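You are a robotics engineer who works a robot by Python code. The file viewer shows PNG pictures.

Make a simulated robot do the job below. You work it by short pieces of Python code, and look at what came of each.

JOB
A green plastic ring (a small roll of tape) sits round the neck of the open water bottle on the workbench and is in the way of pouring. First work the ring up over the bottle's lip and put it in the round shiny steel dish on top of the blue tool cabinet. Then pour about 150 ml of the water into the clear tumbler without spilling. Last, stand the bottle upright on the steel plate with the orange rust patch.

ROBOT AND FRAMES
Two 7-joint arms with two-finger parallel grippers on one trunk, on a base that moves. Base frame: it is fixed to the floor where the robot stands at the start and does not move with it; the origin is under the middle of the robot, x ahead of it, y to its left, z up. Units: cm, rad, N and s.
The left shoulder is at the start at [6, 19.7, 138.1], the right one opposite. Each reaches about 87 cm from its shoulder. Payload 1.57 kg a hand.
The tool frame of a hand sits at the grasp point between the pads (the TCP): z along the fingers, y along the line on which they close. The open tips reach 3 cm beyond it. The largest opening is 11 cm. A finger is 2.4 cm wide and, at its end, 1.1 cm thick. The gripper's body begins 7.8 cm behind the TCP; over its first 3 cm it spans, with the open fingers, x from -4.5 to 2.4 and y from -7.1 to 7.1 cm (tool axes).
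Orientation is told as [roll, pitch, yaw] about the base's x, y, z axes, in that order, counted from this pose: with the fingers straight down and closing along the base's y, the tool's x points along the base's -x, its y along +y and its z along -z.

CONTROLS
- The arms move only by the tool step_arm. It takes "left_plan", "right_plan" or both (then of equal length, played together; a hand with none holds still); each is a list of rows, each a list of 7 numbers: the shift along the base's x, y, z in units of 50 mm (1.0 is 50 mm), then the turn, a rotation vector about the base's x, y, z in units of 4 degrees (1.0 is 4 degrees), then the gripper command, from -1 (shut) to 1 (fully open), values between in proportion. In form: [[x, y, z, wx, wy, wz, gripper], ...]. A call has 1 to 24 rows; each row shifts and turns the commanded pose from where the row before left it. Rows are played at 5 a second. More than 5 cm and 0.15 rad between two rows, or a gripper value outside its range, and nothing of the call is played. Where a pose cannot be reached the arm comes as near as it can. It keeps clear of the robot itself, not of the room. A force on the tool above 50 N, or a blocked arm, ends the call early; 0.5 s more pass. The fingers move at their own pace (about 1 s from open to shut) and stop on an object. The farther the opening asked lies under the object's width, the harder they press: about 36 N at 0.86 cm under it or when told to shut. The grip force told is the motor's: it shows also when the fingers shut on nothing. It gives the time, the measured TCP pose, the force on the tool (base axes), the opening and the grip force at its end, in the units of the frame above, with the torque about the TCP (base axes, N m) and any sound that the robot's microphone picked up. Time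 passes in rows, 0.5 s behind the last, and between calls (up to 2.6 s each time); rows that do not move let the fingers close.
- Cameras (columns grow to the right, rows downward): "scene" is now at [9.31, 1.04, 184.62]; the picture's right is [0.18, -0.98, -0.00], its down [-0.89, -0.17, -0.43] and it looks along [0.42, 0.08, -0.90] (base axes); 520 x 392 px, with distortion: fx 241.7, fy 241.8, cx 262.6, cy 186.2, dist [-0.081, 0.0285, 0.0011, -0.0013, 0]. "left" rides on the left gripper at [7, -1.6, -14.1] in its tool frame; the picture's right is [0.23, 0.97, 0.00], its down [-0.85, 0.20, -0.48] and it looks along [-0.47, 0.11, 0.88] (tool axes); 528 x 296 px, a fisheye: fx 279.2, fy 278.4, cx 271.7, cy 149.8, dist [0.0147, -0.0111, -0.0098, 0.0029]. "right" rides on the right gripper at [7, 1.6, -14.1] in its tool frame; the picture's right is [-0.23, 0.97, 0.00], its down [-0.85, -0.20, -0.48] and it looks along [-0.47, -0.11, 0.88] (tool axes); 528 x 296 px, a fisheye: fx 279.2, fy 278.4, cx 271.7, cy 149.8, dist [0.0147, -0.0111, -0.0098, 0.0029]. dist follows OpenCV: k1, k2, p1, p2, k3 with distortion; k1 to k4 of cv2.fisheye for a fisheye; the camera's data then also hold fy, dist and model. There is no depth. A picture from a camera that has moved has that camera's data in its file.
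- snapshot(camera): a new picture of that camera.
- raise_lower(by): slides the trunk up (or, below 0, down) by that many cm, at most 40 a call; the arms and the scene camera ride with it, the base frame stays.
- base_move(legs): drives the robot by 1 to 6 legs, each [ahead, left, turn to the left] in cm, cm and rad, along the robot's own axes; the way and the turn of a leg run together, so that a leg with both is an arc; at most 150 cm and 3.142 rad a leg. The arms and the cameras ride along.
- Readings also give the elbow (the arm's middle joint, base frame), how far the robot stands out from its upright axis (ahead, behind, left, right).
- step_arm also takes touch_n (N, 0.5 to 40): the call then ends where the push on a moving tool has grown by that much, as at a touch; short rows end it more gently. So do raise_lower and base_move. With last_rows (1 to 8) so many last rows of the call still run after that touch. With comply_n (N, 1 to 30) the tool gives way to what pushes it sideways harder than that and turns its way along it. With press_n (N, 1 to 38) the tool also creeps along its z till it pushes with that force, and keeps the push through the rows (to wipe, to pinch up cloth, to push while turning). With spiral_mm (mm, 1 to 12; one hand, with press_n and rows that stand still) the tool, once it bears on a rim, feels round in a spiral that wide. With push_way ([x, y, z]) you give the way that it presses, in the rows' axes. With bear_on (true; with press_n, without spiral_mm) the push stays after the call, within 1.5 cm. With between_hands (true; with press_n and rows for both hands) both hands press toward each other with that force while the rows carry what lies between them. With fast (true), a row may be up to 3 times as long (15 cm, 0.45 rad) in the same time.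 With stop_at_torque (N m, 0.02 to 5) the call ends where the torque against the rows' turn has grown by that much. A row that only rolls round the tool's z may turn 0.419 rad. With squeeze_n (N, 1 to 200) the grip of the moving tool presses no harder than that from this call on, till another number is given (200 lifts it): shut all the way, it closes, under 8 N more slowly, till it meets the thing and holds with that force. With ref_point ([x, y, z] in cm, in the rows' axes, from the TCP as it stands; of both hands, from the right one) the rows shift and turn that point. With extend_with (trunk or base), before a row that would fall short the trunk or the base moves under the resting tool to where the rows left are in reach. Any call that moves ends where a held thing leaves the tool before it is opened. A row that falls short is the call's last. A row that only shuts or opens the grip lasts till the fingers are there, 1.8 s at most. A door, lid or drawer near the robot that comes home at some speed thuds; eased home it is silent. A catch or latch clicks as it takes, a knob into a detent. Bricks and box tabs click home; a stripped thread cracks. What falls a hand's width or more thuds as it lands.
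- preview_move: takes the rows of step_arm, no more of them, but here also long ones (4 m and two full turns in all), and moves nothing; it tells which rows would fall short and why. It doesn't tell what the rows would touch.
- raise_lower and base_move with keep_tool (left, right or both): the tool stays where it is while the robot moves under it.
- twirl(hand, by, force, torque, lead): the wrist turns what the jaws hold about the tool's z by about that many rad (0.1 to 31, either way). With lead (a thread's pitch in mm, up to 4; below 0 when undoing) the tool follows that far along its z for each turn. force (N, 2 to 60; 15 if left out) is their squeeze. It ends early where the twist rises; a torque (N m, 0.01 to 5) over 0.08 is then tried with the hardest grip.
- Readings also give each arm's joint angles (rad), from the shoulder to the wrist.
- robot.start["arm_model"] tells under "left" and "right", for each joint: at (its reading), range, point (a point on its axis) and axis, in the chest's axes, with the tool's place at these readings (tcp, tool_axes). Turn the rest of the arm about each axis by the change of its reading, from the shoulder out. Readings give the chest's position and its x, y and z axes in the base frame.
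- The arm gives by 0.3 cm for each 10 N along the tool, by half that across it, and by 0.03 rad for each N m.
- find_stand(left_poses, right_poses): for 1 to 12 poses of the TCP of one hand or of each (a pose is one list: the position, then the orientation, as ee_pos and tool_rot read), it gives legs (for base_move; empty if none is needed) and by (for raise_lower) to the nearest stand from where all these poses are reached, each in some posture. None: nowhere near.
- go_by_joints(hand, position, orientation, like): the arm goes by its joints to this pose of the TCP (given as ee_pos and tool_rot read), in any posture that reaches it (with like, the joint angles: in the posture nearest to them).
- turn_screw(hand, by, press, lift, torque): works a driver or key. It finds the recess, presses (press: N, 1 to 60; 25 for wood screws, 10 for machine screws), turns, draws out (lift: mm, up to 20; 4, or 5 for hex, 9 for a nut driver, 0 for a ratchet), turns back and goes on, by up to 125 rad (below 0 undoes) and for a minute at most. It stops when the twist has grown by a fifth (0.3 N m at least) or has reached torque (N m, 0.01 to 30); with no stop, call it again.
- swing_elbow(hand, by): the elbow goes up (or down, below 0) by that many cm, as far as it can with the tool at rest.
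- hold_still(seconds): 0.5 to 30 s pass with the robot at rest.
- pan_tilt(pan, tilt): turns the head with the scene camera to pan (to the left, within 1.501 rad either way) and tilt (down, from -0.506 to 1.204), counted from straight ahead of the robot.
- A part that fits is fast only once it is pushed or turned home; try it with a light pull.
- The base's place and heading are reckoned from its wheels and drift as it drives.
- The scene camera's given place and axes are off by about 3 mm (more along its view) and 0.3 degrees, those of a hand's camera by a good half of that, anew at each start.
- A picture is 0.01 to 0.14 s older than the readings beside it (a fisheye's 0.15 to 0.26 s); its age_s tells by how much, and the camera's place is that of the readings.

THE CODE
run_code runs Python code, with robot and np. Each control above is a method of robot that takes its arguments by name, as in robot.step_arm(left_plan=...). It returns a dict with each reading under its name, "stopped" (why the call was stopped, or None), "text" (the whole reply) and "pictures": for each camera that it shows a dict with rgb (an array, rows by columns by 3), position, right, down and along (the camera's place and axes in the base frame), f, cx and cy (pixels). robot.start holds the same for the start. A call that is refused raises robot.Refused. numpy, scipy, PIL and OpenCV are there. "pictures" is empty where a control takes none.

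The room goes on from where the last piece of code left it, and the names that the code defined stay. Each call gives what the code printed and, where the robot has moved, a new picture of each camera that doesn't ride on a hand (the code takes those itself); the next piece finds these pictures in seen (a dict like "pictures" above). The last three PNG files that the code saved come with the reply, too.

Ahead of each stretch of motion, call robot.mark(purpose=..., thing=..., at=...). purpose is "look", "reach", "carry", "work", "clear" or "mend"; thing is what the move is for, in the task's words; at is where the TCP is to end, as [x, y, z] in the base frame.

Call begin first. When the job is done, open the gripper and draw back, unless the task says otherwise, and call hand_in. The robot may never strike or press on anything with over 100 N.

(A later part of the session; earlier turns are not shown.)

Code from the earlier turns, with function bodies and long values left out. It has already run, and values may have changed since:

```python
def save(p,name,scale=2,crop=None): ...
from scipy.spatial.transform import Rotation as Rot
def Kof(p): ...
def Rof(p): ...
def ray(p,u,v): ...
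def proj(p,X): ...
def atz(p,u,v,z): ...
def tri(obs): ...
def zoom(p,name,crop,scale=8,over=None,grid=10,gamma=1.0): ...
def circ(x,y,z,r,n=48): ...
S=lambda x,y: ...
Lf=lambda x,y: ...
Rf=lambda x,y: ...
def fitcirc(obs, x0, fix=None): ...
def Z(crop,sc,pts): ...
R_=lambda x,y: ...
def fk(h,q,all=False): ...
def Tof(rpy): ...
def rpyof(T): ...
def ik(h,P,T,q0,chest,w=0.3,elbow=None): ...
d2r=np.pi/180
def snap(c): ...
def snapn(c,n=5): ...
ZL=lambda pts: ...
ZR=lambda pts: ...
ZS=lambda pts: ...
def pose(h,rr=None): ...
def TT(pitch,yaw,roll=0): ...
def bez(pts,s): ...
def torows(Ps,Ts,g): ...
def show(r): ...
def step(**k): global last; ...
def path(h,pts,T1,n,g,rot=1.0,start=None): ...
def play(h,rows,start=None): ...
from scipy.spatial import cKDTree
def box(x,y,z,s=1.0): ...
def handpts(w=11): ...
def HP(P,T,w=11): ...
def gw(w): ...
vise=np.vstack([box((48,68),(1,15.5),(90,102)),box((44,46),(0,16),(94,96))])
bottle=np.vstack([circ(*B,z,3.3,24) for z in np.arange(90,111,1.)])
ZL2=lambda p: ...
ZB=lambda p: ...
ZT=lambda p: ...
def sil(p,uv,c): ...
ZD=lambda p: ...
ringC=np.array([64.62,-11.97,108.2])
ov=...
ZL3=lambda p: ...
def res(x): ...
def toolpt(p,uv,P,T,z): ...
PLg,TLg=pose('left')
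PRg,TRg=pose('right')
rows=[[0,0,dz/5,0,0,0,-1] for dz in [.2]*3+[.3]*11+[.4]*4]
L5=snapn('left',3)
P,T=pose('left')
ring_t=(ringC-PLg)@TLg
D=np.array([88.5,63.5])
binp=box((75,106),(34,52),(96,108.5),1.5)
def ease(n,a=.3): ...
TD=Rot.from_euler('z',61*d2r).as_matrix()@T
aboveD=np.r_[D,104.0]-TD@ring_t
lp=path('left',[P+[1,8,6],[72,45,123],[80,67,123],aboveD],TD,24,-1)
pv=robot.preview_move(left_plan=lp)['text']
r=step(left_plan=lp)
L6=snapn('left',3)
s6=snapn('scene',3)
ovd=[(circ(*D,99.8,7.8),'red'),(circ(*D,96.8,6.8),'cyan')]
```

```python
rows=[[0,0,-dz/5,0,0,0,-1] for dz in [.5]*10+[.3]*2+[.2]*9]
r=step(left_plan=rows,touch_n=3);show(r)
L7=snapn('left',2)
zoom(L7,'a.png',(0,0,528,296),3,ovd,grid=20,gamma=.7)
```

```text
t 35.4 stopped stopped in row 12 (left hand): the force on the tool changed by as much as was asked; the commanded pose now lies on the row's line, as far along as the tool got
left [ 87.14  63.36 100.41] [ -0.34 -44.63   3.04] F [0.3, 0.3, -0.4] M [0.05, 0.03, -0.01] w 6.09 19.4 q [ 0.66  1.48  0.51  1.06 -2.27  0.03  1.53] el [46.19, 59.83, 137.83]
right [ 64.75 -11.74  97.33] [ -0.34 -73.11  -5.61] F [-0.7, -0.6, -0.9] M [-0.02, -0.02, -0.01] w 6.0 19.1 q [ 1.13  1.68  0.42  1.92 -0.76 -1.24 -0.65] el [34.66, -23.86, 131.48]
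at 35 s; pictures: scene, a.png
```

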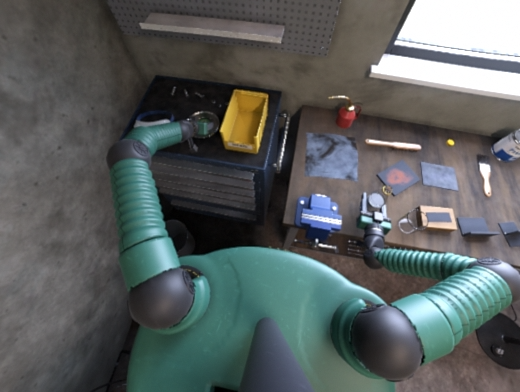

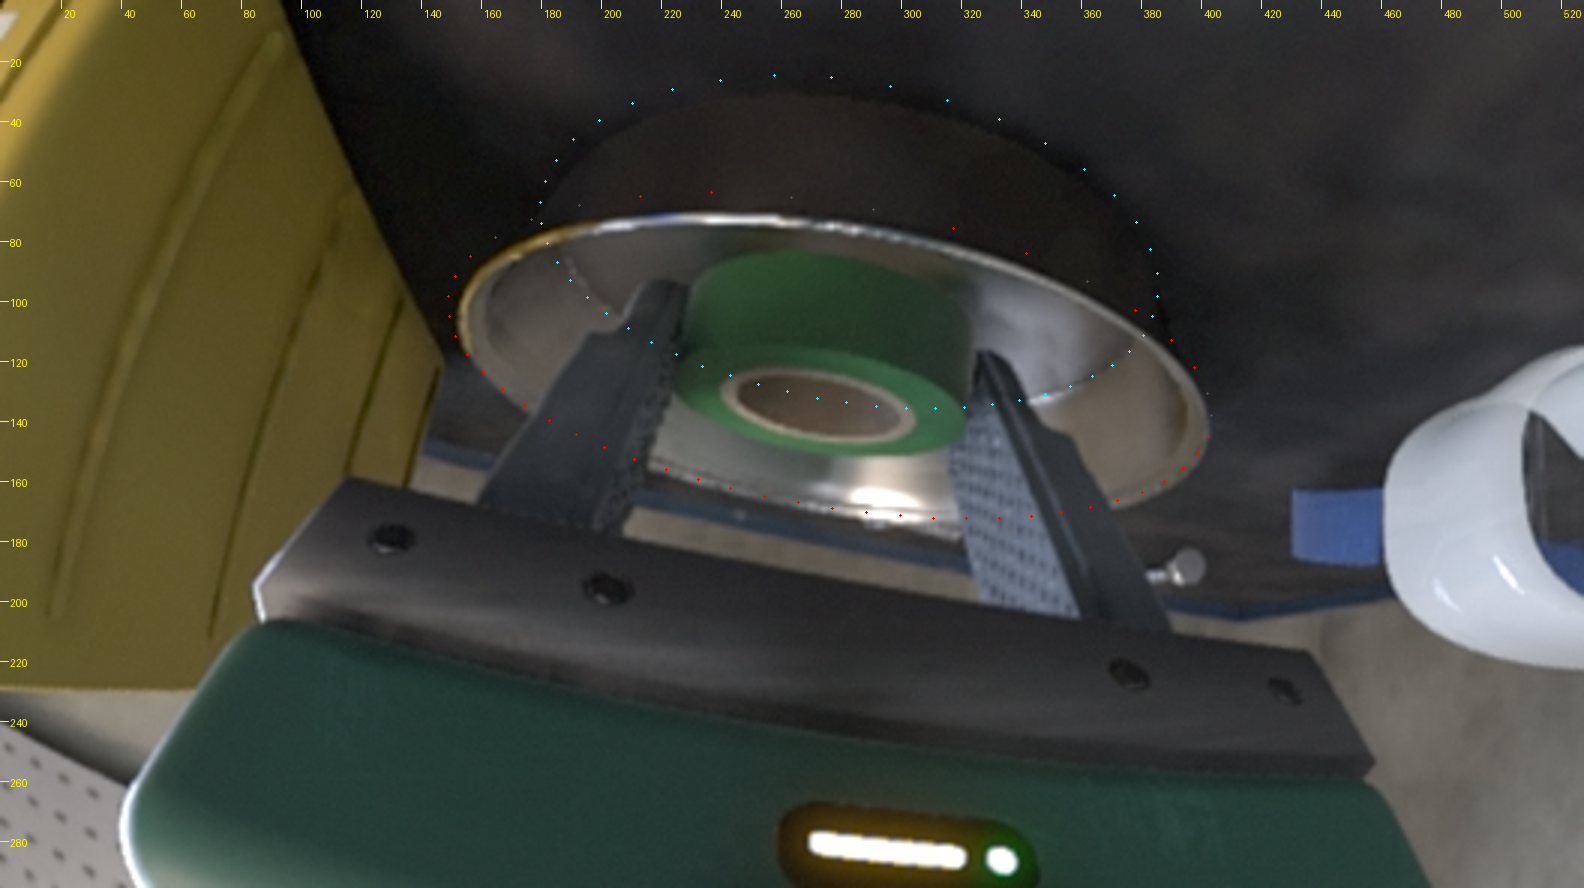

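```python
Z3=lambda p:Z((0,0),3,p)
rim6=Z3([(605,5),(545,70),(529,135),(570,220),(620,268),(1010,355),(1120,322),(1185,255),(1198,190),(1150,85),(1050,10)])
rim7=Z3([(456,320),(490,255),(600,220),(750,213),(900,232),(1050,276),(1160,340),(1210,425),(1170,485),(520,405)])
fd=fitcirc([(L6,rim6),(L7,rim7)],[*D,100,7.6]);print(fd)
b6=Z3([(620,60),(645,140),(720,205),(830,247),(950,254),(1050,232),(1120,170),(1140,120)])
b7=Z3([(572,262),(590,290),(620,315),(1035,400),(1090,378)])
print(fitcirc([(L6,b6),(L7,b7)],[*D,97.4,6.4]))
print(fitcirc([(L6,b6),(L7,b7)],[*D,97.4,6.4],{0:fd[0][0],1:fd[0][1]}))
print('centre mark',sil(L6,Z3([(870,118)])[0],fd[0][:2]))
```

```text
(array([ 87.7 ,  63.3 , 100.28,   7.36]), array([ 2.7,  2.5,  2.8,  0.6,  0.7, -0.4, -0.3, -1.8, -1.5, -0.1, -0. , -3.8, -1.8, -2.1, -1.5, -0.5,  1.2,  2. ,  1.6,  0.6, -1.8]))
(array([88.12, 63.38, 97.07,  6.33]), array([ 1.9,  1.5,  0.6,  0.1, -1.1, -0.8, -2. , -0.2, -2.3, -1.2, -1.3,  2.5,  2.5]))
(array([87.7 , 63.3 , 97.33,  6.19]), array([ 1.9,  2. ,  1.3,  0.8, -0.3, -0.1, -1.7, -0.4, -3. , -1.8, -1.9,  2. ,  2. ]))
centre mark (0.2, 97.32)
at 35 s; pictures: none, as the robot has not moved
```

```python
P,T=pose('left')
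up=P+[-6,0,12]
robot.mark(purpose='clear',thing='green ring in the steel dish',at=up.tolist())
rows=[[0,0,0,0,0,0,gw(8.0)]]+path('left',[P+[-1,0,5],up],None,8,gw(8.0))
r=step(left_plan=rows);show(r);print([l for l in r['text'].split('\n') if 'sound' in l.lower() or 'hear' in l.lower()])
L8=snapn('left',2)
zoom(L8,'a.png',(0,0,528,296),2,None,grid=20,gamma=.7)
TW=TT(-45,-62);camW=np.array([68,10,111.5]);PW=camW-TW@np.array([7,-1.6,-14.1]);print(PW)
P,T=pose('left')
lp=path('left',[P+[-8,-2,9],[66,30,123],PW+[-5,9,10],PW],TW,22,gw(8.0))
print([(p.round(0).tolist(),float(cKDTree(np.vstack([binp,vise,bottle])).query(HP(p,t,8))[0].min().round(1))) for p,t in play('left',lp)])
print(np.linalg.norm(np.array(lp)[:,:3],axis=1).max())
print(robot.preview_move(left_plan=lp)['text'])
```

```text
t 37.9 stopped None
left [ 81.11  63.25 112.5 ] [ -0.23 -44.63   3.04] F [0.2, -0.3, 0.1] M [0.04, -0.02, 0.01] w 7.99 0.1 q [ 0.92  1.1   0.69  1.58 -2.25  0.16  1.49] el [39.85, 63.51, 149.9]
right [ 64.76 -11.72  97.33] [ -0.34 -73.11  -5.61] F [-0.3, 0.7, 0.1] M [0.0, -0.05, 0.02] w 6.0 18.6 q [ 1.12  1.69  0.42  1.92 -0.76 -1.24 -0.65] el [34.66, -23.86, 131.48]
[]
[ 76.42  -2.42 106.48]
[([81.0, 63.0, 113.0], 5.9), ([80.0, 63.0, 114.0], 5.7), ([78.0, 61.0, 115.0], 5.4), ([77.0, 59.0, 117.0], 5.4), ([75.0, 56.0, 118.0], 6.5), ([74.0, 52.0, 119.0], 7.3), ([73.0, 48.0, 119.0], 7.9), ([72.0, 44.0, 120.0], 8.2), ([71.0, 39.0, 120.0], 8.2), ([71.0, 35.0, 120.0], 8.1), ([71.0, 31.0, 119.0], 7.7), ([71.0, 27.0, 119.0], 8.0), ([71.0, 22.0, 118.0], 10.3), ([71.0, 18.0, 117.0], 12.0), ([72.0, 14.0, 116.0], 10.9), ([72.0, 10.0, 114.0], 9.5), ([73.0, 6.0, 113.0], 7.9), ([74.0, 3.0, 111.0], 6.7), ([75.0, 1.0, 109.0], 6.8), ([76.0, -1.0, 108.0], 6.4), ([76.0, -2.0, 107.0], 6.2), ([76.0, -2.0, 106.0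], 6.1)]
0.8585349277133444
every row is in reach
at 38 s; pictures: scene, a.png
```

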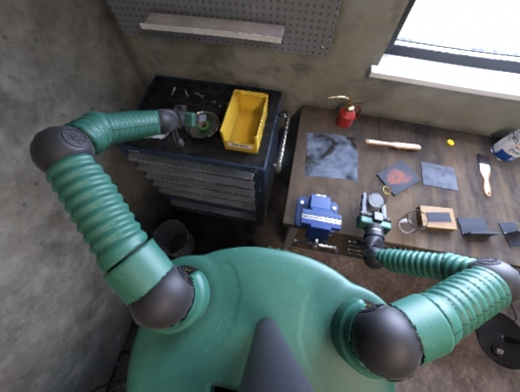

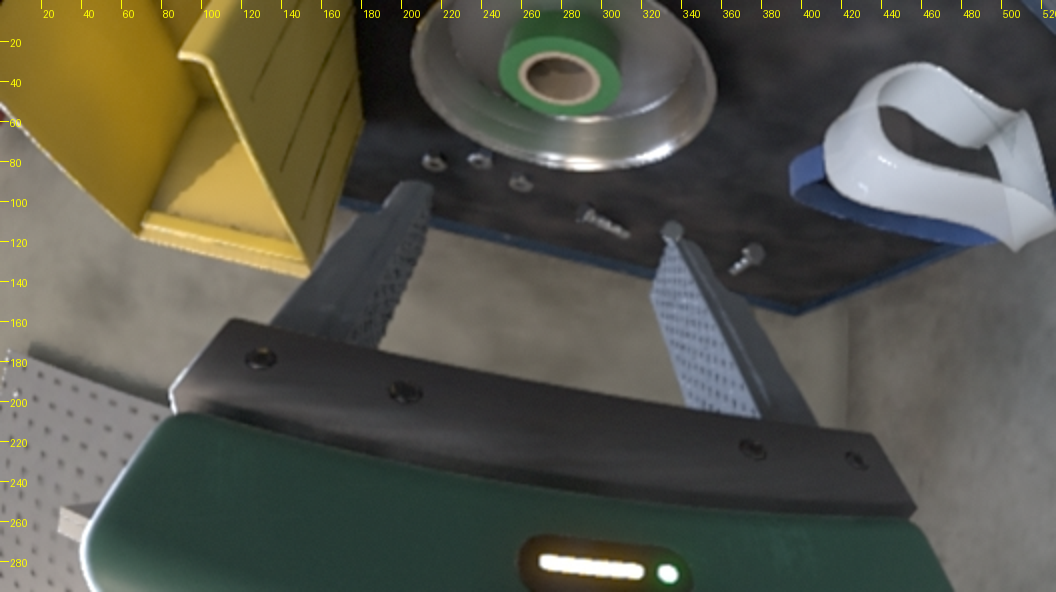

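```python
HB=21.3
prof_z=np.array([0,.15,.7,13.0,13.65,14.9,16.0,17.45,18.8,21.3]);prof_o=np.array([2.6,2.8,3.15,3.15,3.05,2.7,2.25,1.65,1.3,1.27])
prof_i=np.array([0,2.7,3.05,3.05,2.95,2.6,2.15,1.53,1.12,1.08])
def Vret(th,head=0):
    z=np.linspace(0,HB,600);r=np.maximum(np.interp(z,prof_z,prof_i),1e-3);t=th*d2r
    u0=1.08-((HB-z)*np.cos(t)+head)/np.sin(t);c=np.clip(u0/r,-1,1)
    return float(np.sum(r*r*(np.arccos(c)-c*np.sqrt(1-c*c)))*HB/599)
zz=np.linspace(0,HB,600);cv_=np.cumsum(np.pi*np.interp(zz,prof_z,prof_i)**2)*HB/599
print('V0',np.interp(11.05,zz,cv_),'cap',cv_[-1])
print([(t,round(Vret(t)),round(Vret(t,.3))) for t in range(70,94,2)])
TC=np.array([60.15,-28.55]);RIM=99.05
rin=lambda z:3.18+(z-91.08)*.056
def Vt(z): 
    a,b=rin(91.08),rin(z);return np.pi*(z-91.08)*(a*a+a*b+b*b)/3
print([(z,round(Vt(z))) for z in np.arange(92,97,.5)])
# bottle frame in the right tool frame
lip_t=(np.array([64.6,-11.95,111.2])-PRg)@TRg; ax_t=np.array([0,0,1.])@TRg; bot_t=lip_t-HB*ax_t
print(lip_t,ax_t)
yaw0=rpyof(TRg)[2]/d2r
def Tpour(psi,th):
    return Rot.from_euler('z',psi*d2r).as_matrix()@Rot.from_euler('x',th*d2r).as_matrix()@Rot.from_euler('z',-yaw0*d2r).as_matrix()@TRg
def bpts(P,T):
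    a=T@ax_t;e1=np.cross(a,T[:,1]);e1/=np.linalg.norm(e1);e2=np.cross(a,e1);b=P+T@bot_t;t=np.linspace(0,2*np.pi,24,endpoint=False)
    return np.vstack([b+z*a+(np.interp(z,prof_z,prof_o)+(.3 if 19<z<20.2 else 0))*(np.cos(t)[:,None]*e1+np.sin(t)[:,None]*e2) for z in np.linspace(0,HB,50)])
tumb=np.vstack([circ(*TC,z,3.45+(z-90)*.055,72) for z in np.linspace(90,RIM,12)]);kt=cKDTree(tumb)
PSI=20
pdir=np.array([np.sin(PSI*d2r),-np.cos(PSI*d2r),0])
def pourpose(th,back=1.2,h=2.0):
    T=Tpour(PSI,th);t=th*d2r
    low=np.r_[TC,RIM+h]-back*pdir
    lipc=low-1.27*(np.cos(t)*pdir-np.sin(t)*np.array([0,0,1.]))
    return lipc-T@lip_t,T
for th in (60,70,75,80,85,90):
    P,T=pourpose(th);bp=bpts(P,T);hp=HP(P,T,6)
    print(th,P,'gap bottle',kt.query(bp)[0].min().round(2),'hand',kt.query(hp)[0].min().round(2),'minz',bp[:,2].min().round(1),hp[:,2].min().round(1),hp[hp[:,0]>50.5][:,2].min().round(1),'wrist',P-24.3*T[:,2])
```

```text
V0 318.4377664007956 cap 475.7609614573157
[(70, 443, 454), (72, 433, 445), (74, 419, 435), (76, 401, 420), (78, 377, 400), (80, 343, 371), (82, 302, 333), (84, 258, 290), (86, 213, 245), (88, 168, 199), (90, 124, 154), (92, 84, 112)]
[(np.float64(92.0), 30), (np.float64(92.5), 46), (np.float64(93.0), 63), (np.float64(93.5), 80), (np.float64(94.0), 98), (np.float64(94.5), 115), (np.float64(95.0), 133), (np.float64(95.5), 152), (np.float64(96.0), 170), (np.float64(96.5), 189)]
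[-13.03  -0.04  -4.23] [-0.96 -0.   -0.29]
60 [ 55.69 -15.58  95.32] gap bottle 0.12 hand 3.79 minz 89.1 89.0 90.4 wrist [ 35.93 -29.25  98.95]
70 [ 55.42 -14.82  97.58] gap bottle 0.69 hand 4.7 minz 92.3 90.7 91.9 wrist [ 35.84 -29.   100.09]
75 [ 55.33 -14.59  98.75] gap bottle 0.99 hand 5.19 minz 93.9 91.7 93.0 wrist [ 35.82 -28.94 100.68]
80 [ 55.28 -14.45  99.95] gap bottle 1.28 hand 5.63 minz 95.7 92.8 93.6 wrist [ 35.82 -28.94 101.27]
85 [ 55.27 -14.41 101.14] gap bottle 1.57 hand 6.07 minz 97.4 93.9 94.3 wrist [ 35.83 -28.98 101.86]
90 [ 55.29 -14.46 102.34] gap bottle 1.77 hand 6.3 minz 99.2 95.1 95.1 wrist [ 35.87 -29.07 102.44]
at 38 s; pictures: none, as the robot has not moved
```

```python
robot.mark(purpose='look',thing='water level in the clear tumbler',at=PW.tolist())
r=step(left_plan=lp);show(r)
L9=snapn('left',4)
ovt=[(circ(*TC,RIM,3.95),'red'),(circ(*TC,91.08,3.15),'cyan'),(circ(*TC,89.95,3.45),'lime'),(circ(*TC,95.45,rin(95.45)),'yellow')]
zoom(L9,'a.png',(0,0,528,296),2,None,grid=20,gamma=.8)
c=proj(L9,[*TC,97])[0].astype(int);cropT=(c[0]-55,c[1]-65,c[0]+75,c[1]+110);print(cropT)
P,T=pose('right')
zoom(L9,'b.png',cropT,7,ovt+[(circ(*(P+T@lip_t),1.27,16),'magenta')])
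```

```text
t 43.4 stopped None
left [ 76.42  -2.52 106.42] [ -0.11 -45.03 -61.99] F [0.6, 0.9, -0.3] M [0.0, 0.02, -0.03] w 7.99 0.2 q [-0.46  1.33  0.18  1.   -2.08 -0.3   1.55] el [48.04, 28.03, 142.08]
right [ 64.82 -11.86  97.39] [ -0.17 -73.11  -5.61] F [-0.4, -0.3, 0.1] M [-0.03, -0.02, -0.02] w 6.0 18.4 q [ 1.12  1.69  0.42  1.93 -0.76 -1.24 -0.66] el [34.66, -23.86, 131.48]
(np.int64(18), np.int64(6), np.int64(148), np.int64(181))
at 43 s; pictures: scene, a.png, b.png
```

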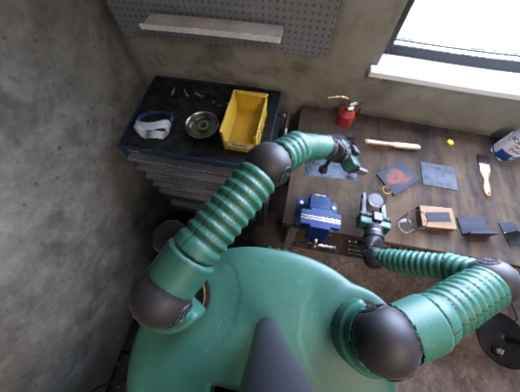

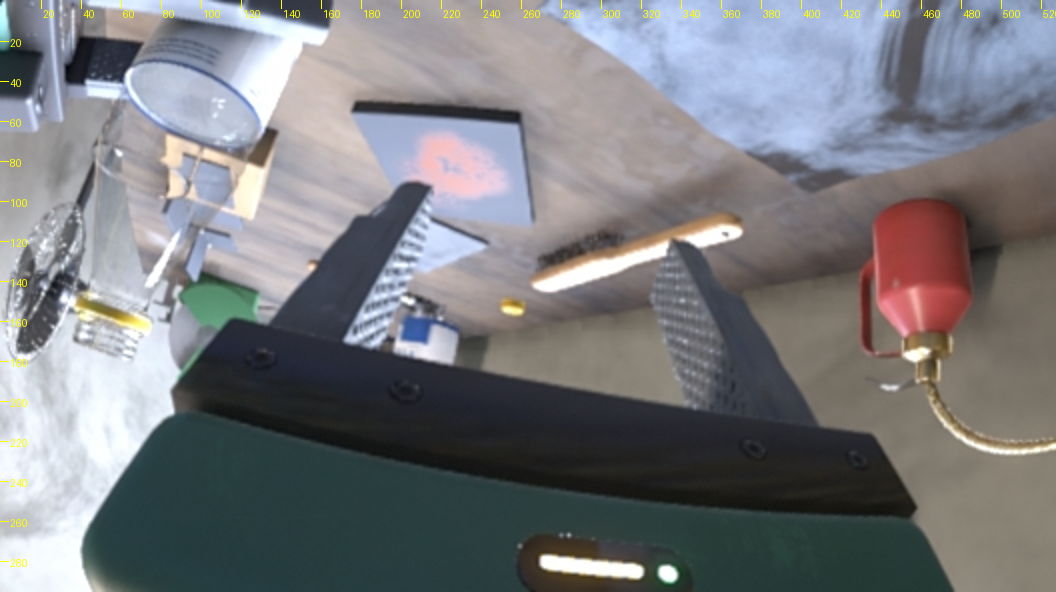

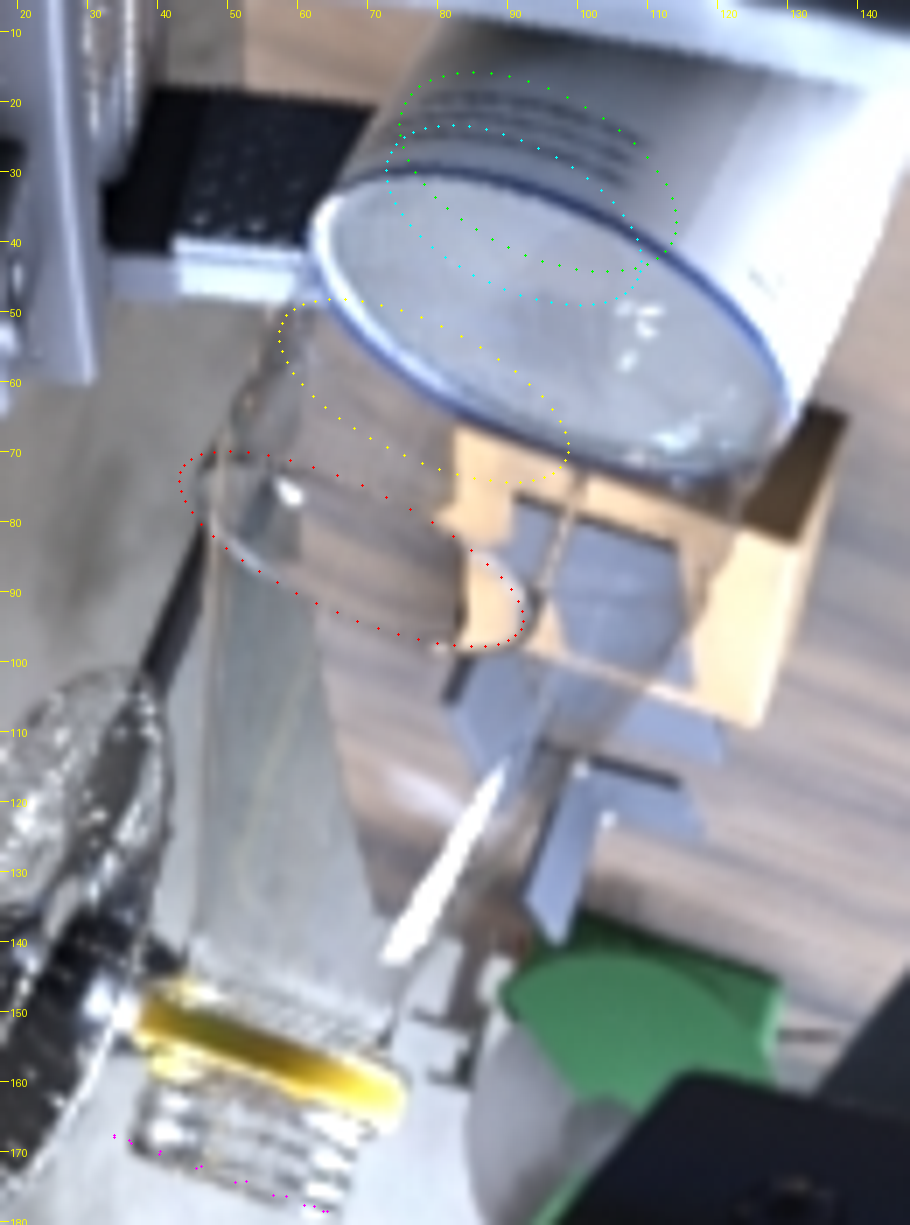

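```python
Z9=lambda p:Z((18,6),7,p)
Bn=np.array([64.72,-11.85])
print([sil(L9,uv,Bn) for uv in Z9([(315,215),(800,415),(222,440),(705,625),(205,600),(620,720),(197,780),(510,840),(192,930),(400,1000),(130,1140),(335,1205)])])
print('water',fitcirc([(L9,Z9([(315,235),(350,187),(450,172),(600,218),(730,310),(785,405),(750,460),(660,470),(520,432),(400,360)]))],[*Bn,101,3.1],{1:Bn[1]})[0])
pc=[tri([(L9,*Z((0,0),2,[a])[0]),(s6,*Z((340,145),10,[b])[0])]) for a,b in[((352,112),(545,505)),((521,122),(368,295)),((531,224),(622,143))]];print(pc)
print([atz(L9,*Z((0,0),2,[a])[0],91.0) for a in[(352,112),(521,122),(531,224)]],[atz(L9,*Z((0,0),2,[a])[0],89.95) for a in[(355,101),(521,111)]])
lip_t=(np.array([64.73,-11.95,111.2])-PRg)@TRg;bot_t=lip_t-HB*ax_t
P0,Ta=pose('right');n=24;s=ease(n,.35)
Pend,Tend=pourpose(68,back=1.2,h=5.0);print(Pend)
Ps=bez([P0,P0+[0,0,5],Pend+[1,3,1.5],Pend],ease(n,.3))
sr=np.r_[np.zeros(4),ease(n-4,.35)]
Ts=[Ta]+[Tpour(yaw0+(PSI-yaw0)*u,68*u) for u in sr[1:]]
rp=torows(Ps,Ts,-1)
lh=cKDTree(HP(*pose('left'),8))
for P,T in play('right',rp)[::2]:
    bp=bpts(P,T);hp=HP(P,T,6);al=np.vstack([bp,hp])
    print(P,'tumb',kt.query(al)[0].min().round(1),'vise',cKDTree(vise).query(al)[0].min().round(1),'left',lh.query(al)[0].min().round(1),'minz',bp[:,2].min().round(1),hp[:,2].min().round(1))
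print(np.linalg.norm(np.array(rp)[:,3:6],axis=1).max()*4*d2r)
print(robot.preview_move(right_plan=rp)['text'])
P9,T9=pourpose(93)
print(robot.preview_move(right_plan=torows(np.array([P0,Pend,P9]),[Ta,Tend,T9],-1))['text'])
```

```text
[(3.27, 101.29), (-3.22, 100.9), (3.01, 104.05), (-3.12, 103.73), (2.41, 105.66), (-2.59, 105.09), (1.73, 107.4), (-1.86, 106.75), (1.23, 108.85), (-1.24, 108.76), (1.22, 111.07), (-1.16, 111.0)]
water [ 64.66 -11.85 101.16   3.1 ]
[(array([ 73.24, -24.62,  90.97]), [[1.1, 1.8], [-0.3, 0.7]]), (array([ 82.66, -17.4 ,  90.39]), [[1.0, 1.2], [-0.1, 0.5]]), (array([ 92.75, -29.68,  90.57]), [[2.1, 1.9], [0.1, 1.1]])]
[array([ 72.94, -24.24,  91.  ]), array([ 82.  , -16.49,  91.  ]), array([ 91.55, -28.56,  91.  ])] [array([ 72.88, -24.44,  89.95]), array([ 81.99, -16.81,  89.95])]
[ 55.34 -14.99 100.11]
[ 64.82 -11.86  97.46] tumb 6.9 vise 4.2 left 6.2 minz 89.9 92.2
[ 64.77 -11.86  98.03] tumb 6.9 vise 4.1 left 6.2 minz 90.4 92.7
[ 64.46 -11.87  99.  ] tumb 7.1 vise 4.2 left 6.0 minz 91.4 93.7
[ 63.66 -11.92 100.  ] tumb 7.2 vise 4.8 left 5.9 minz 92.2 94.4
[ 62.51 -12.01 100.68] tumb 7.0 vise 5.7 left 6.7 minz 92.7 94.7
[ 61.23 -12.17 101.07] tumb 6.6 vise 6.8 left 8.0 minz 93.0 94.7
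[ 59.92 -12.41 101.23] tumb 5.9 vise 7.4 left 9.4 minz 93.3 94.7
[ 58.62 -12.73 101.21] tumb 4.9 vise 7.0 left 11.0 minz 93.6 94.6
[ 57.36 -13.18 101.04] tumb 4.3 vise 6.9 left 12.5 minz 94.0 94.6
[ 56.28 -13.8  100.73] tumb 4.3 vise 7.2 left 14.0 minz 94.3 94.5
[ 55.6  -14.48 100.37] tumb 3.7 vise 7.7 left 15.0 minz 94.5 93.9
[ 55.37 -14.93 100.14] tumb 2.9 vise 8.1 left 15.5 minz 94.6 93.4
0.08486402987448481
every row is in reach
every row is in reach
at 43 s; pictures: scene
```

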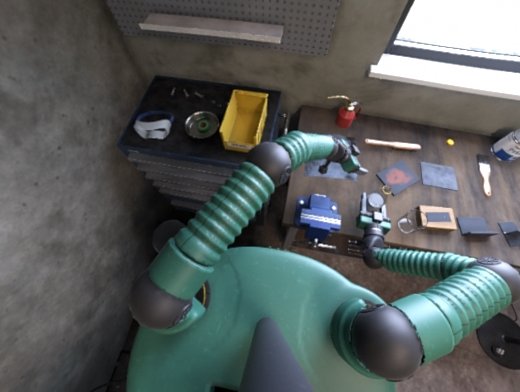

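```python
robot.mark(purpose='carry',thing='water bottle to the clear tumbler',at=Pend.tolist())
r=step(right_plan=rp);show(r)
Pc,Tc=Pend,Tend
w0=robot.hold_still(seconds=6);last=w0;print(w0['right_mean force'])
def bstate():
    P,T=pose('right');a=T@ax_t;return np.arccos(a[2])/d2r,P+T@lip_t
def bov():
    P,T=pose('right');b=bpts(P,T).reshape(50,24,3);return [(b[-1],'magenta'),(b[2],'magenta'),(b[26],'magenta')]
print(bstate())
LA=snapn('left',4);sA=snapn('scene',3);RA=snapn('right',2)
cropT=(0,5,135,135)
zoom(LA,'a.png',cropT,8,ovt+bov());zoom(sA,'b.png',(350,195,440,260),12,ovt[:1]+bov());zoom(RA,'c.png',(0,0,528,296),2,bov(),grid=20)
```

```text
t 48.6 stopped None
left [ 76.45  -2.53 106.4 ] [  0.   -44.92 -62.05] F [-0.4, 0.1, -0.9] M [0.0, 0.02, 0.0] w 7.99 0.1 q [-0.46  1.33  0.18  1.   -2.08 -0.3   1.55] el [48.04, 28.03, 142.08]
right [ 55.36 -15.07 100.13] [ 82.91 -20.86 -51.85] F [0.9, -0.5, -3.1] M [-0.01, 0.02, 0.06] w 6.02 19.1 q [ 1.25  1.59  0.13  1.54 -1.88 -1.34  1.24] el [30.76, -26.37, 133.78]
[0.05, -0.03, -3.36]
(np.float64(68.05482962717599), array([ 59.56, -27.07, 105.25]))
at 55 s; pictures: scene, a.png, b.png, c.png
```

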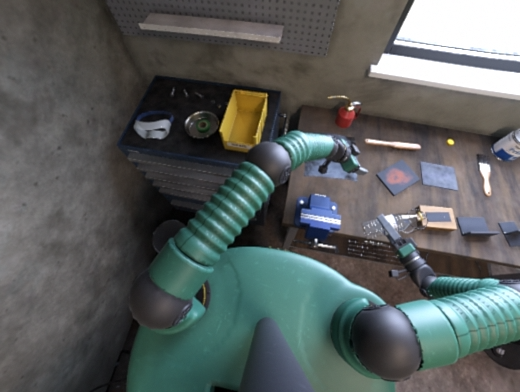

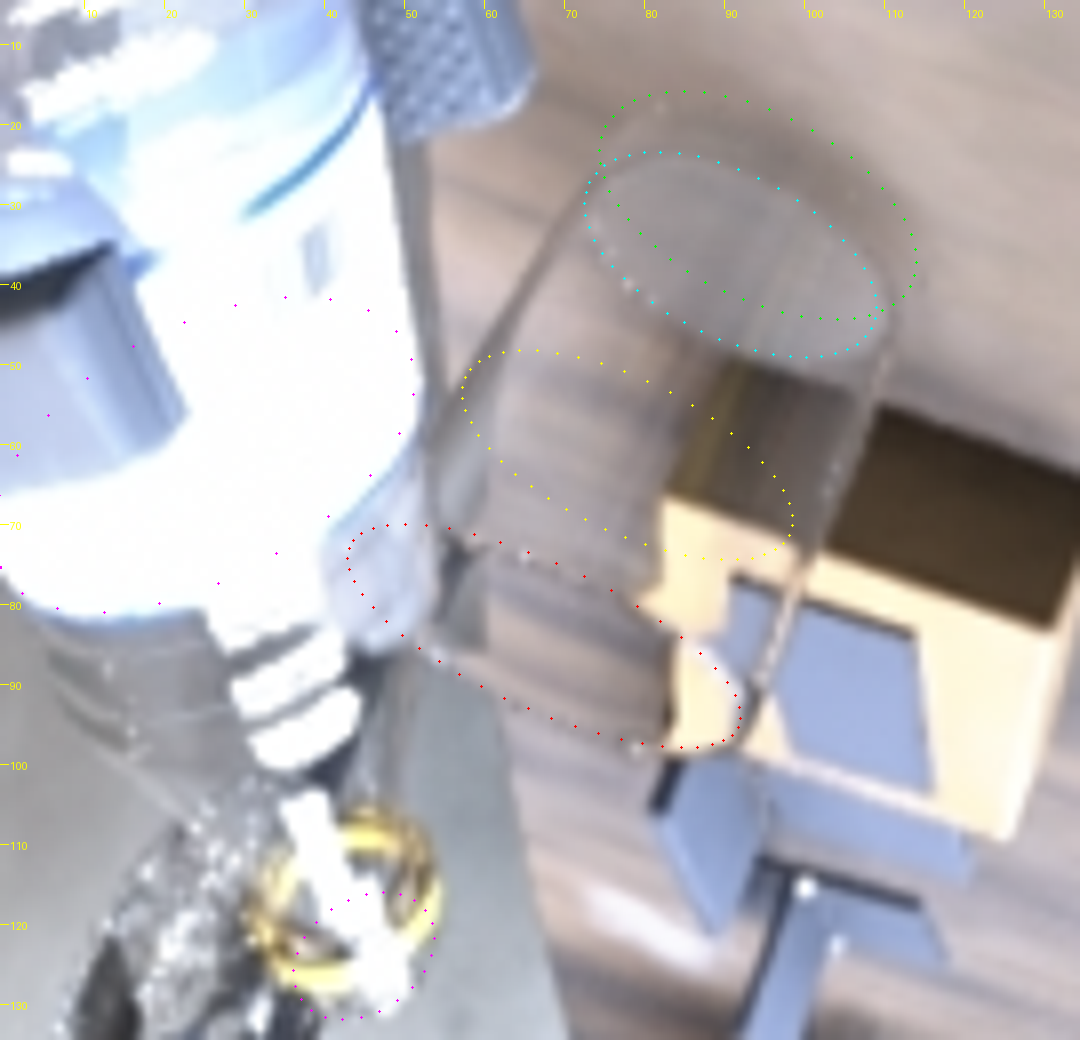

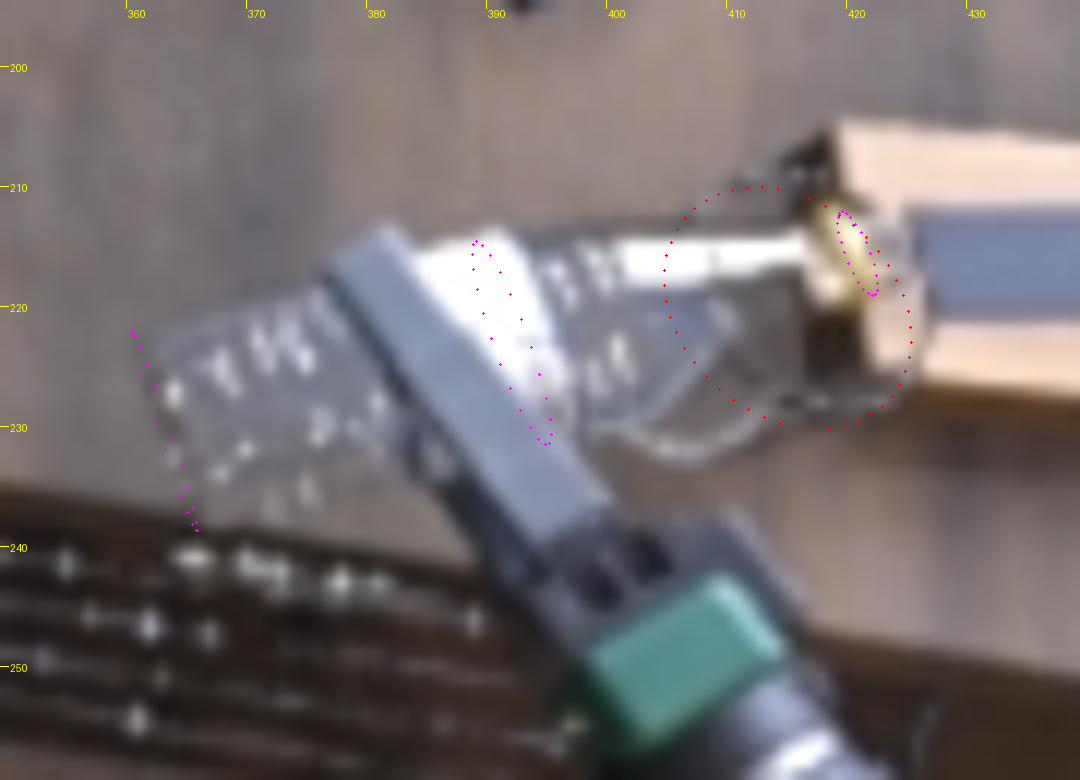

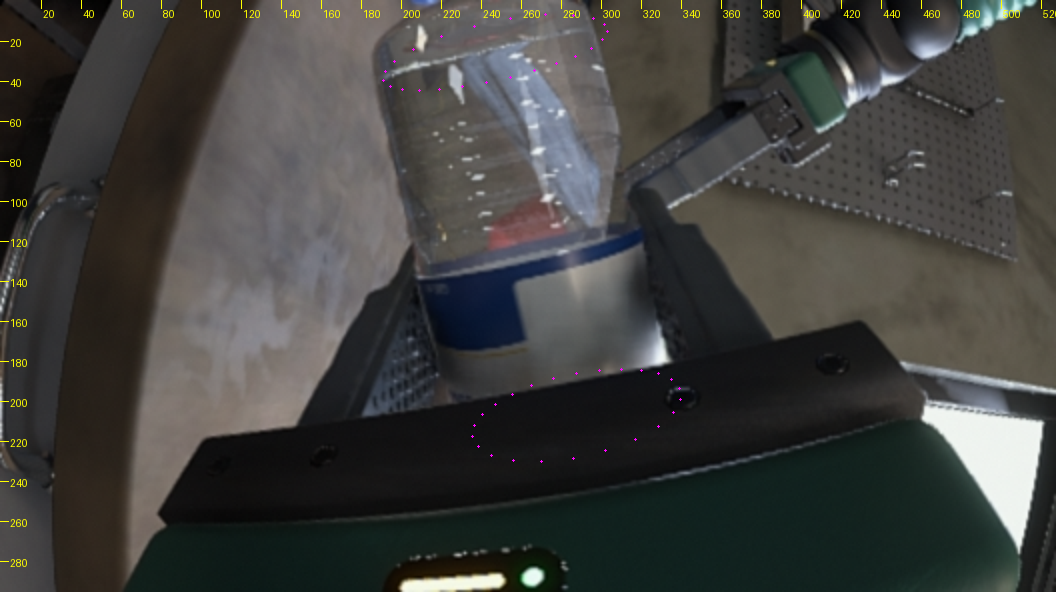

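```python
def hof(th): return float(np.interp(th,[68,80,85,90],[5.0,2.3,1.9,1.7]))
def tilt(ths,**k):
    global Pc,Tc
    ps=[(Pc,Tc)]+[pourpose(t,1.2,hof(t)) for t in ths]
    r=step(right_plan=torows(np.array([p for p,_ in ps]),[t for _,t in ps],-1),**k);Pc,Tc=ps[-1];return r
robot.mark(purpose='work',thing='pour about 150 ml of water into the clear tumbler',at=pourpose(88.5,1.2,1.8)[0].tolist())
r=tilt([68.6,70,71.8,73.6,75.3,76.8,78,79]+list(np.linspace(79.5,83.5,11)))
LB0=snap('left')
print(r['stopped'],r['t'],bstate(),r['right_contact_force'])
zoom(LB0,'a.png',cropT,8,ovt)
```

```text
None 58.8 (np.float64(83.45060301322552), array([ 59.77, -27.37, 102.46])) [0.4, -0.1, -2.8]
at 60 s; pictures: scene, a.png
```

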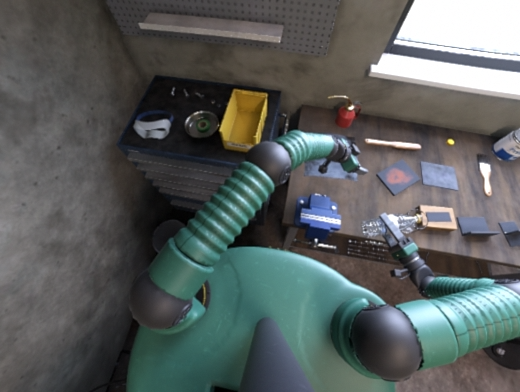

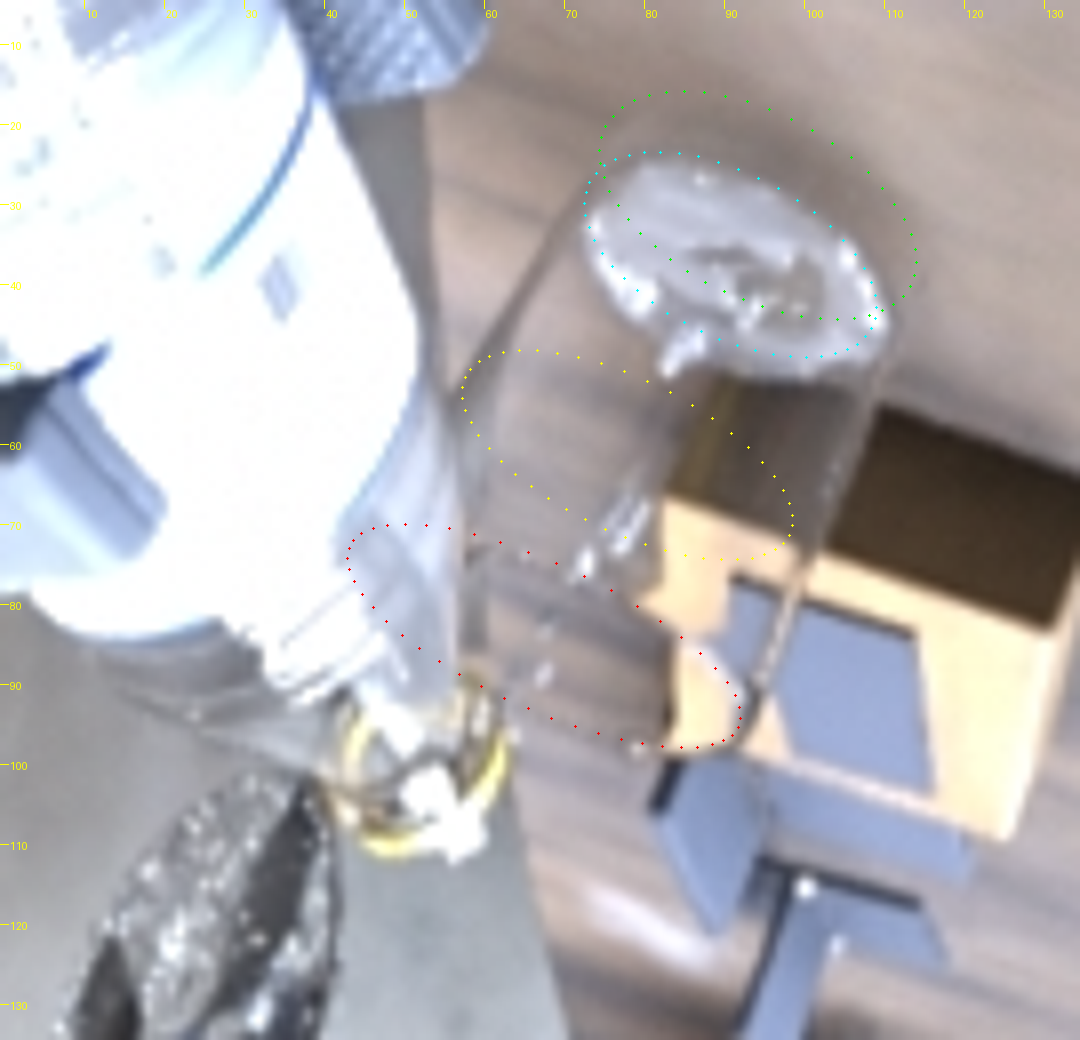

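```python
from scipy.ndimage import map_coordinates
def level(p,dbg=False):
    dI=np.abs(np.asarray(p['rgb'],float)-LA['rgb']).mean(2)
    vd=TC-np.array(p['position'][:2]);a0=np.arctan2(vd[1],vd[0]);t=a0+np.linspace(-1.0,1.0,41)
    zs=np.arange(91,98,.05);pr=[]
    for z in zs:
        uv=proj(p,np.stack([TC[0]+rin(z)*np.cos(t),TC[1]+rin(z)*np.sin(t),z+0*t],1))
        pr.append(np.mean(np.minimum(map_coordinates(dI,[uv[:,1],uv[:,0]],order=1),30)))
    pr=np.array(pr);g=np.array([pr[max(0,i-6):i].mean()-pr[i+1:i+7].mean() if 0<i<len(pr)-2 else 0 for i in range(len(pr))])
    z=zs[g.argmax()];return round(z,2),round(Vt(z)),round(g.max(),1)
print(level(LB0))
p=snap('left');print(level(p))
r=tilt(list(np.linspace(84,87,8)))
LB1=snap('left');print(r['stopped'],r['t'],bstate(),level(LB1))
z=level(LB1)[0]
zoom(LB1,'a.png',cropT,8,ovt+[(circ(*TC,z,rin(z)),'blue')])
```

```text
(np.float64(91.7), 20, np.float64(16.3))
(np.float64(92.0), 30, np.float64(12.1))
None 65.4 (np.float64(86.99590670372457), array([ 59.71, -27.5 , 102.13])) (np.float64(93.05), 65, np.float64(9.1))
at 66 s; pictures: scene, a.png
```

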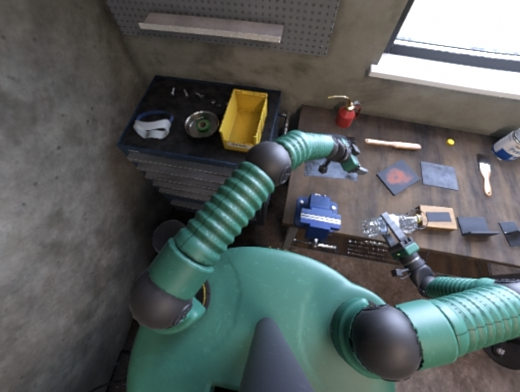

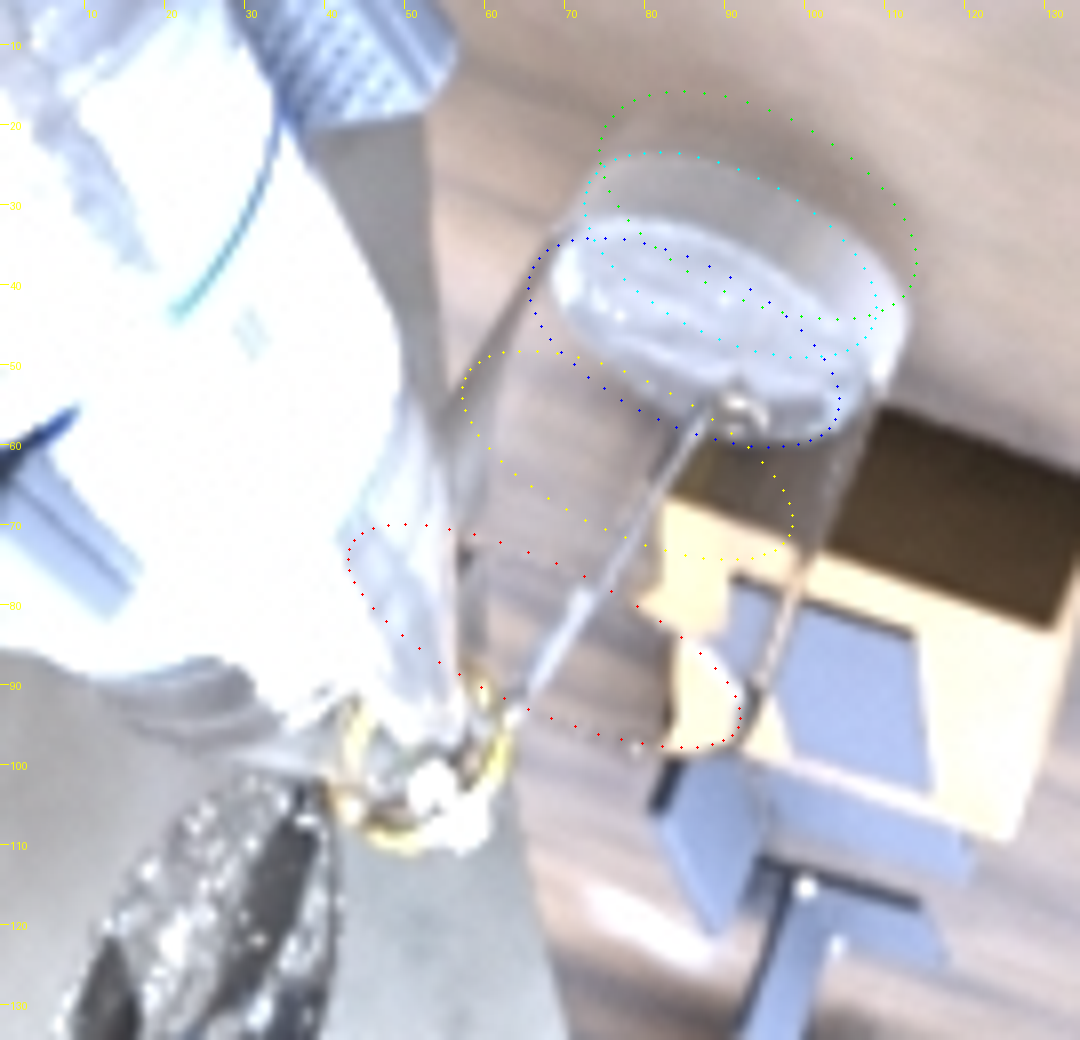

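```python
def level2(p):
    I=np.asarray(p['rgb'],float)[:,:,2];E=LA['rgb'][:,:,2]
    dI=np.clip(I-E*np.median(I[5:45,118:135])/np.median(E[5:45,118:135]),-10,70)
    vd=TC-np.array(p['position'][:2]);a0=np.arctan2(vd[1],vd[0]);zs=np.arange(90.6,98,.05)
    def prof(t):
        X=np.vstack([np.stack([TC[0]+rin(z)*np.cos(t),TC[1]+rin(z)*np.sin(t),z+0*t],1) for z in zs]);uv=proj(p,X)
        pr=map_coordinates(dI,[uv[:,1],uv[:,0]],order=1).reshape(len(zs),-1).mean(1)
        return np.array([pr[i-7:i].mean()-pr[i+1:i+8].mean() if 7<=i<len(pr)-8 else 0 for i in range(len(pr))])
    far=prof(a0+np.linspace(-1.2,1.2,31));near=-prof(a0+np.pi+np.linspace(-1.1,1.1,31))
    z=zs[(far+near).argmax()]
    return round(float(z),2),round(Vt(z)),round(float(zs[near.argmax()]),2),round(float(zs[far.argmax()]),2)
print(level2(LB0),level2(LB1))
log=[]
p=snap('left');lv=level2(p);log.append(p);print('start',lv)
th=87.0
for it in range(14):
    if lv[1]>=141: break
    if th<89.2 and lv[1]<132:
        ths=[th+.25,th+.5,th+.75];th=ths[-1];r=tilt(ths)
    elif it>6:
        r=robot.hold_still(seconds=.5)
    p=snap('left');lv=level2(p);log.append(p);print(r['t'],th,lv)
if lv[1]>=141:
    r=tilt([th-1.5,th-4,th-7,th-9.5,th-10.5]);print('back',r['t'],bstate())
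    LC=snap('left');print(level2(LC))
    z=level2(LC)[0];zoom(LC,'b.png',cropT,8,ovt+[(circ(*TC,z,rin(z)),'blue')])
zoom(log[-1],'a.png',cropT,8,ovt+[(circ(*TC,lv[0],rin(lv[0])),'blue')])
```

```text
(91.5, 13, 91.2, 91.6) (92.45, 45, 92.45, 92.9)
start (93.55, 82, 93.5, 93.65)
70.8 87.75 (93.7, 87, 93.7, 93.8)
72.6 88.5 (94.1, 101, 94.05, 94.25)
74.4 89.25 (94.45, 114, 94.45, 94.45)
74.4 89.25 (94.55, 117, 94.6, 94.5)
74.4 89.25 (94.7, 122, 94.75, 94.6)
74.4 89.25 (94.8, 126, 94.8, 94.8)
74.4 89.25 (94.85, 128, 94.95, 94.75)
77.9 89.25 (95.05, 135, 95.1, 95.0)
79.4 89.25 (95.15, 139, 95.2, 95.1)
80.8 89.25 (95.3, 144, 95.3, 95.25)
back 83.4 (np.float64(78.96471720781105), array([ 59.56, -27.23, 102.93]))
(95.25, 142, 95.25, 95.2)
at 83 s; pictures: scene, b.png, a.png
```

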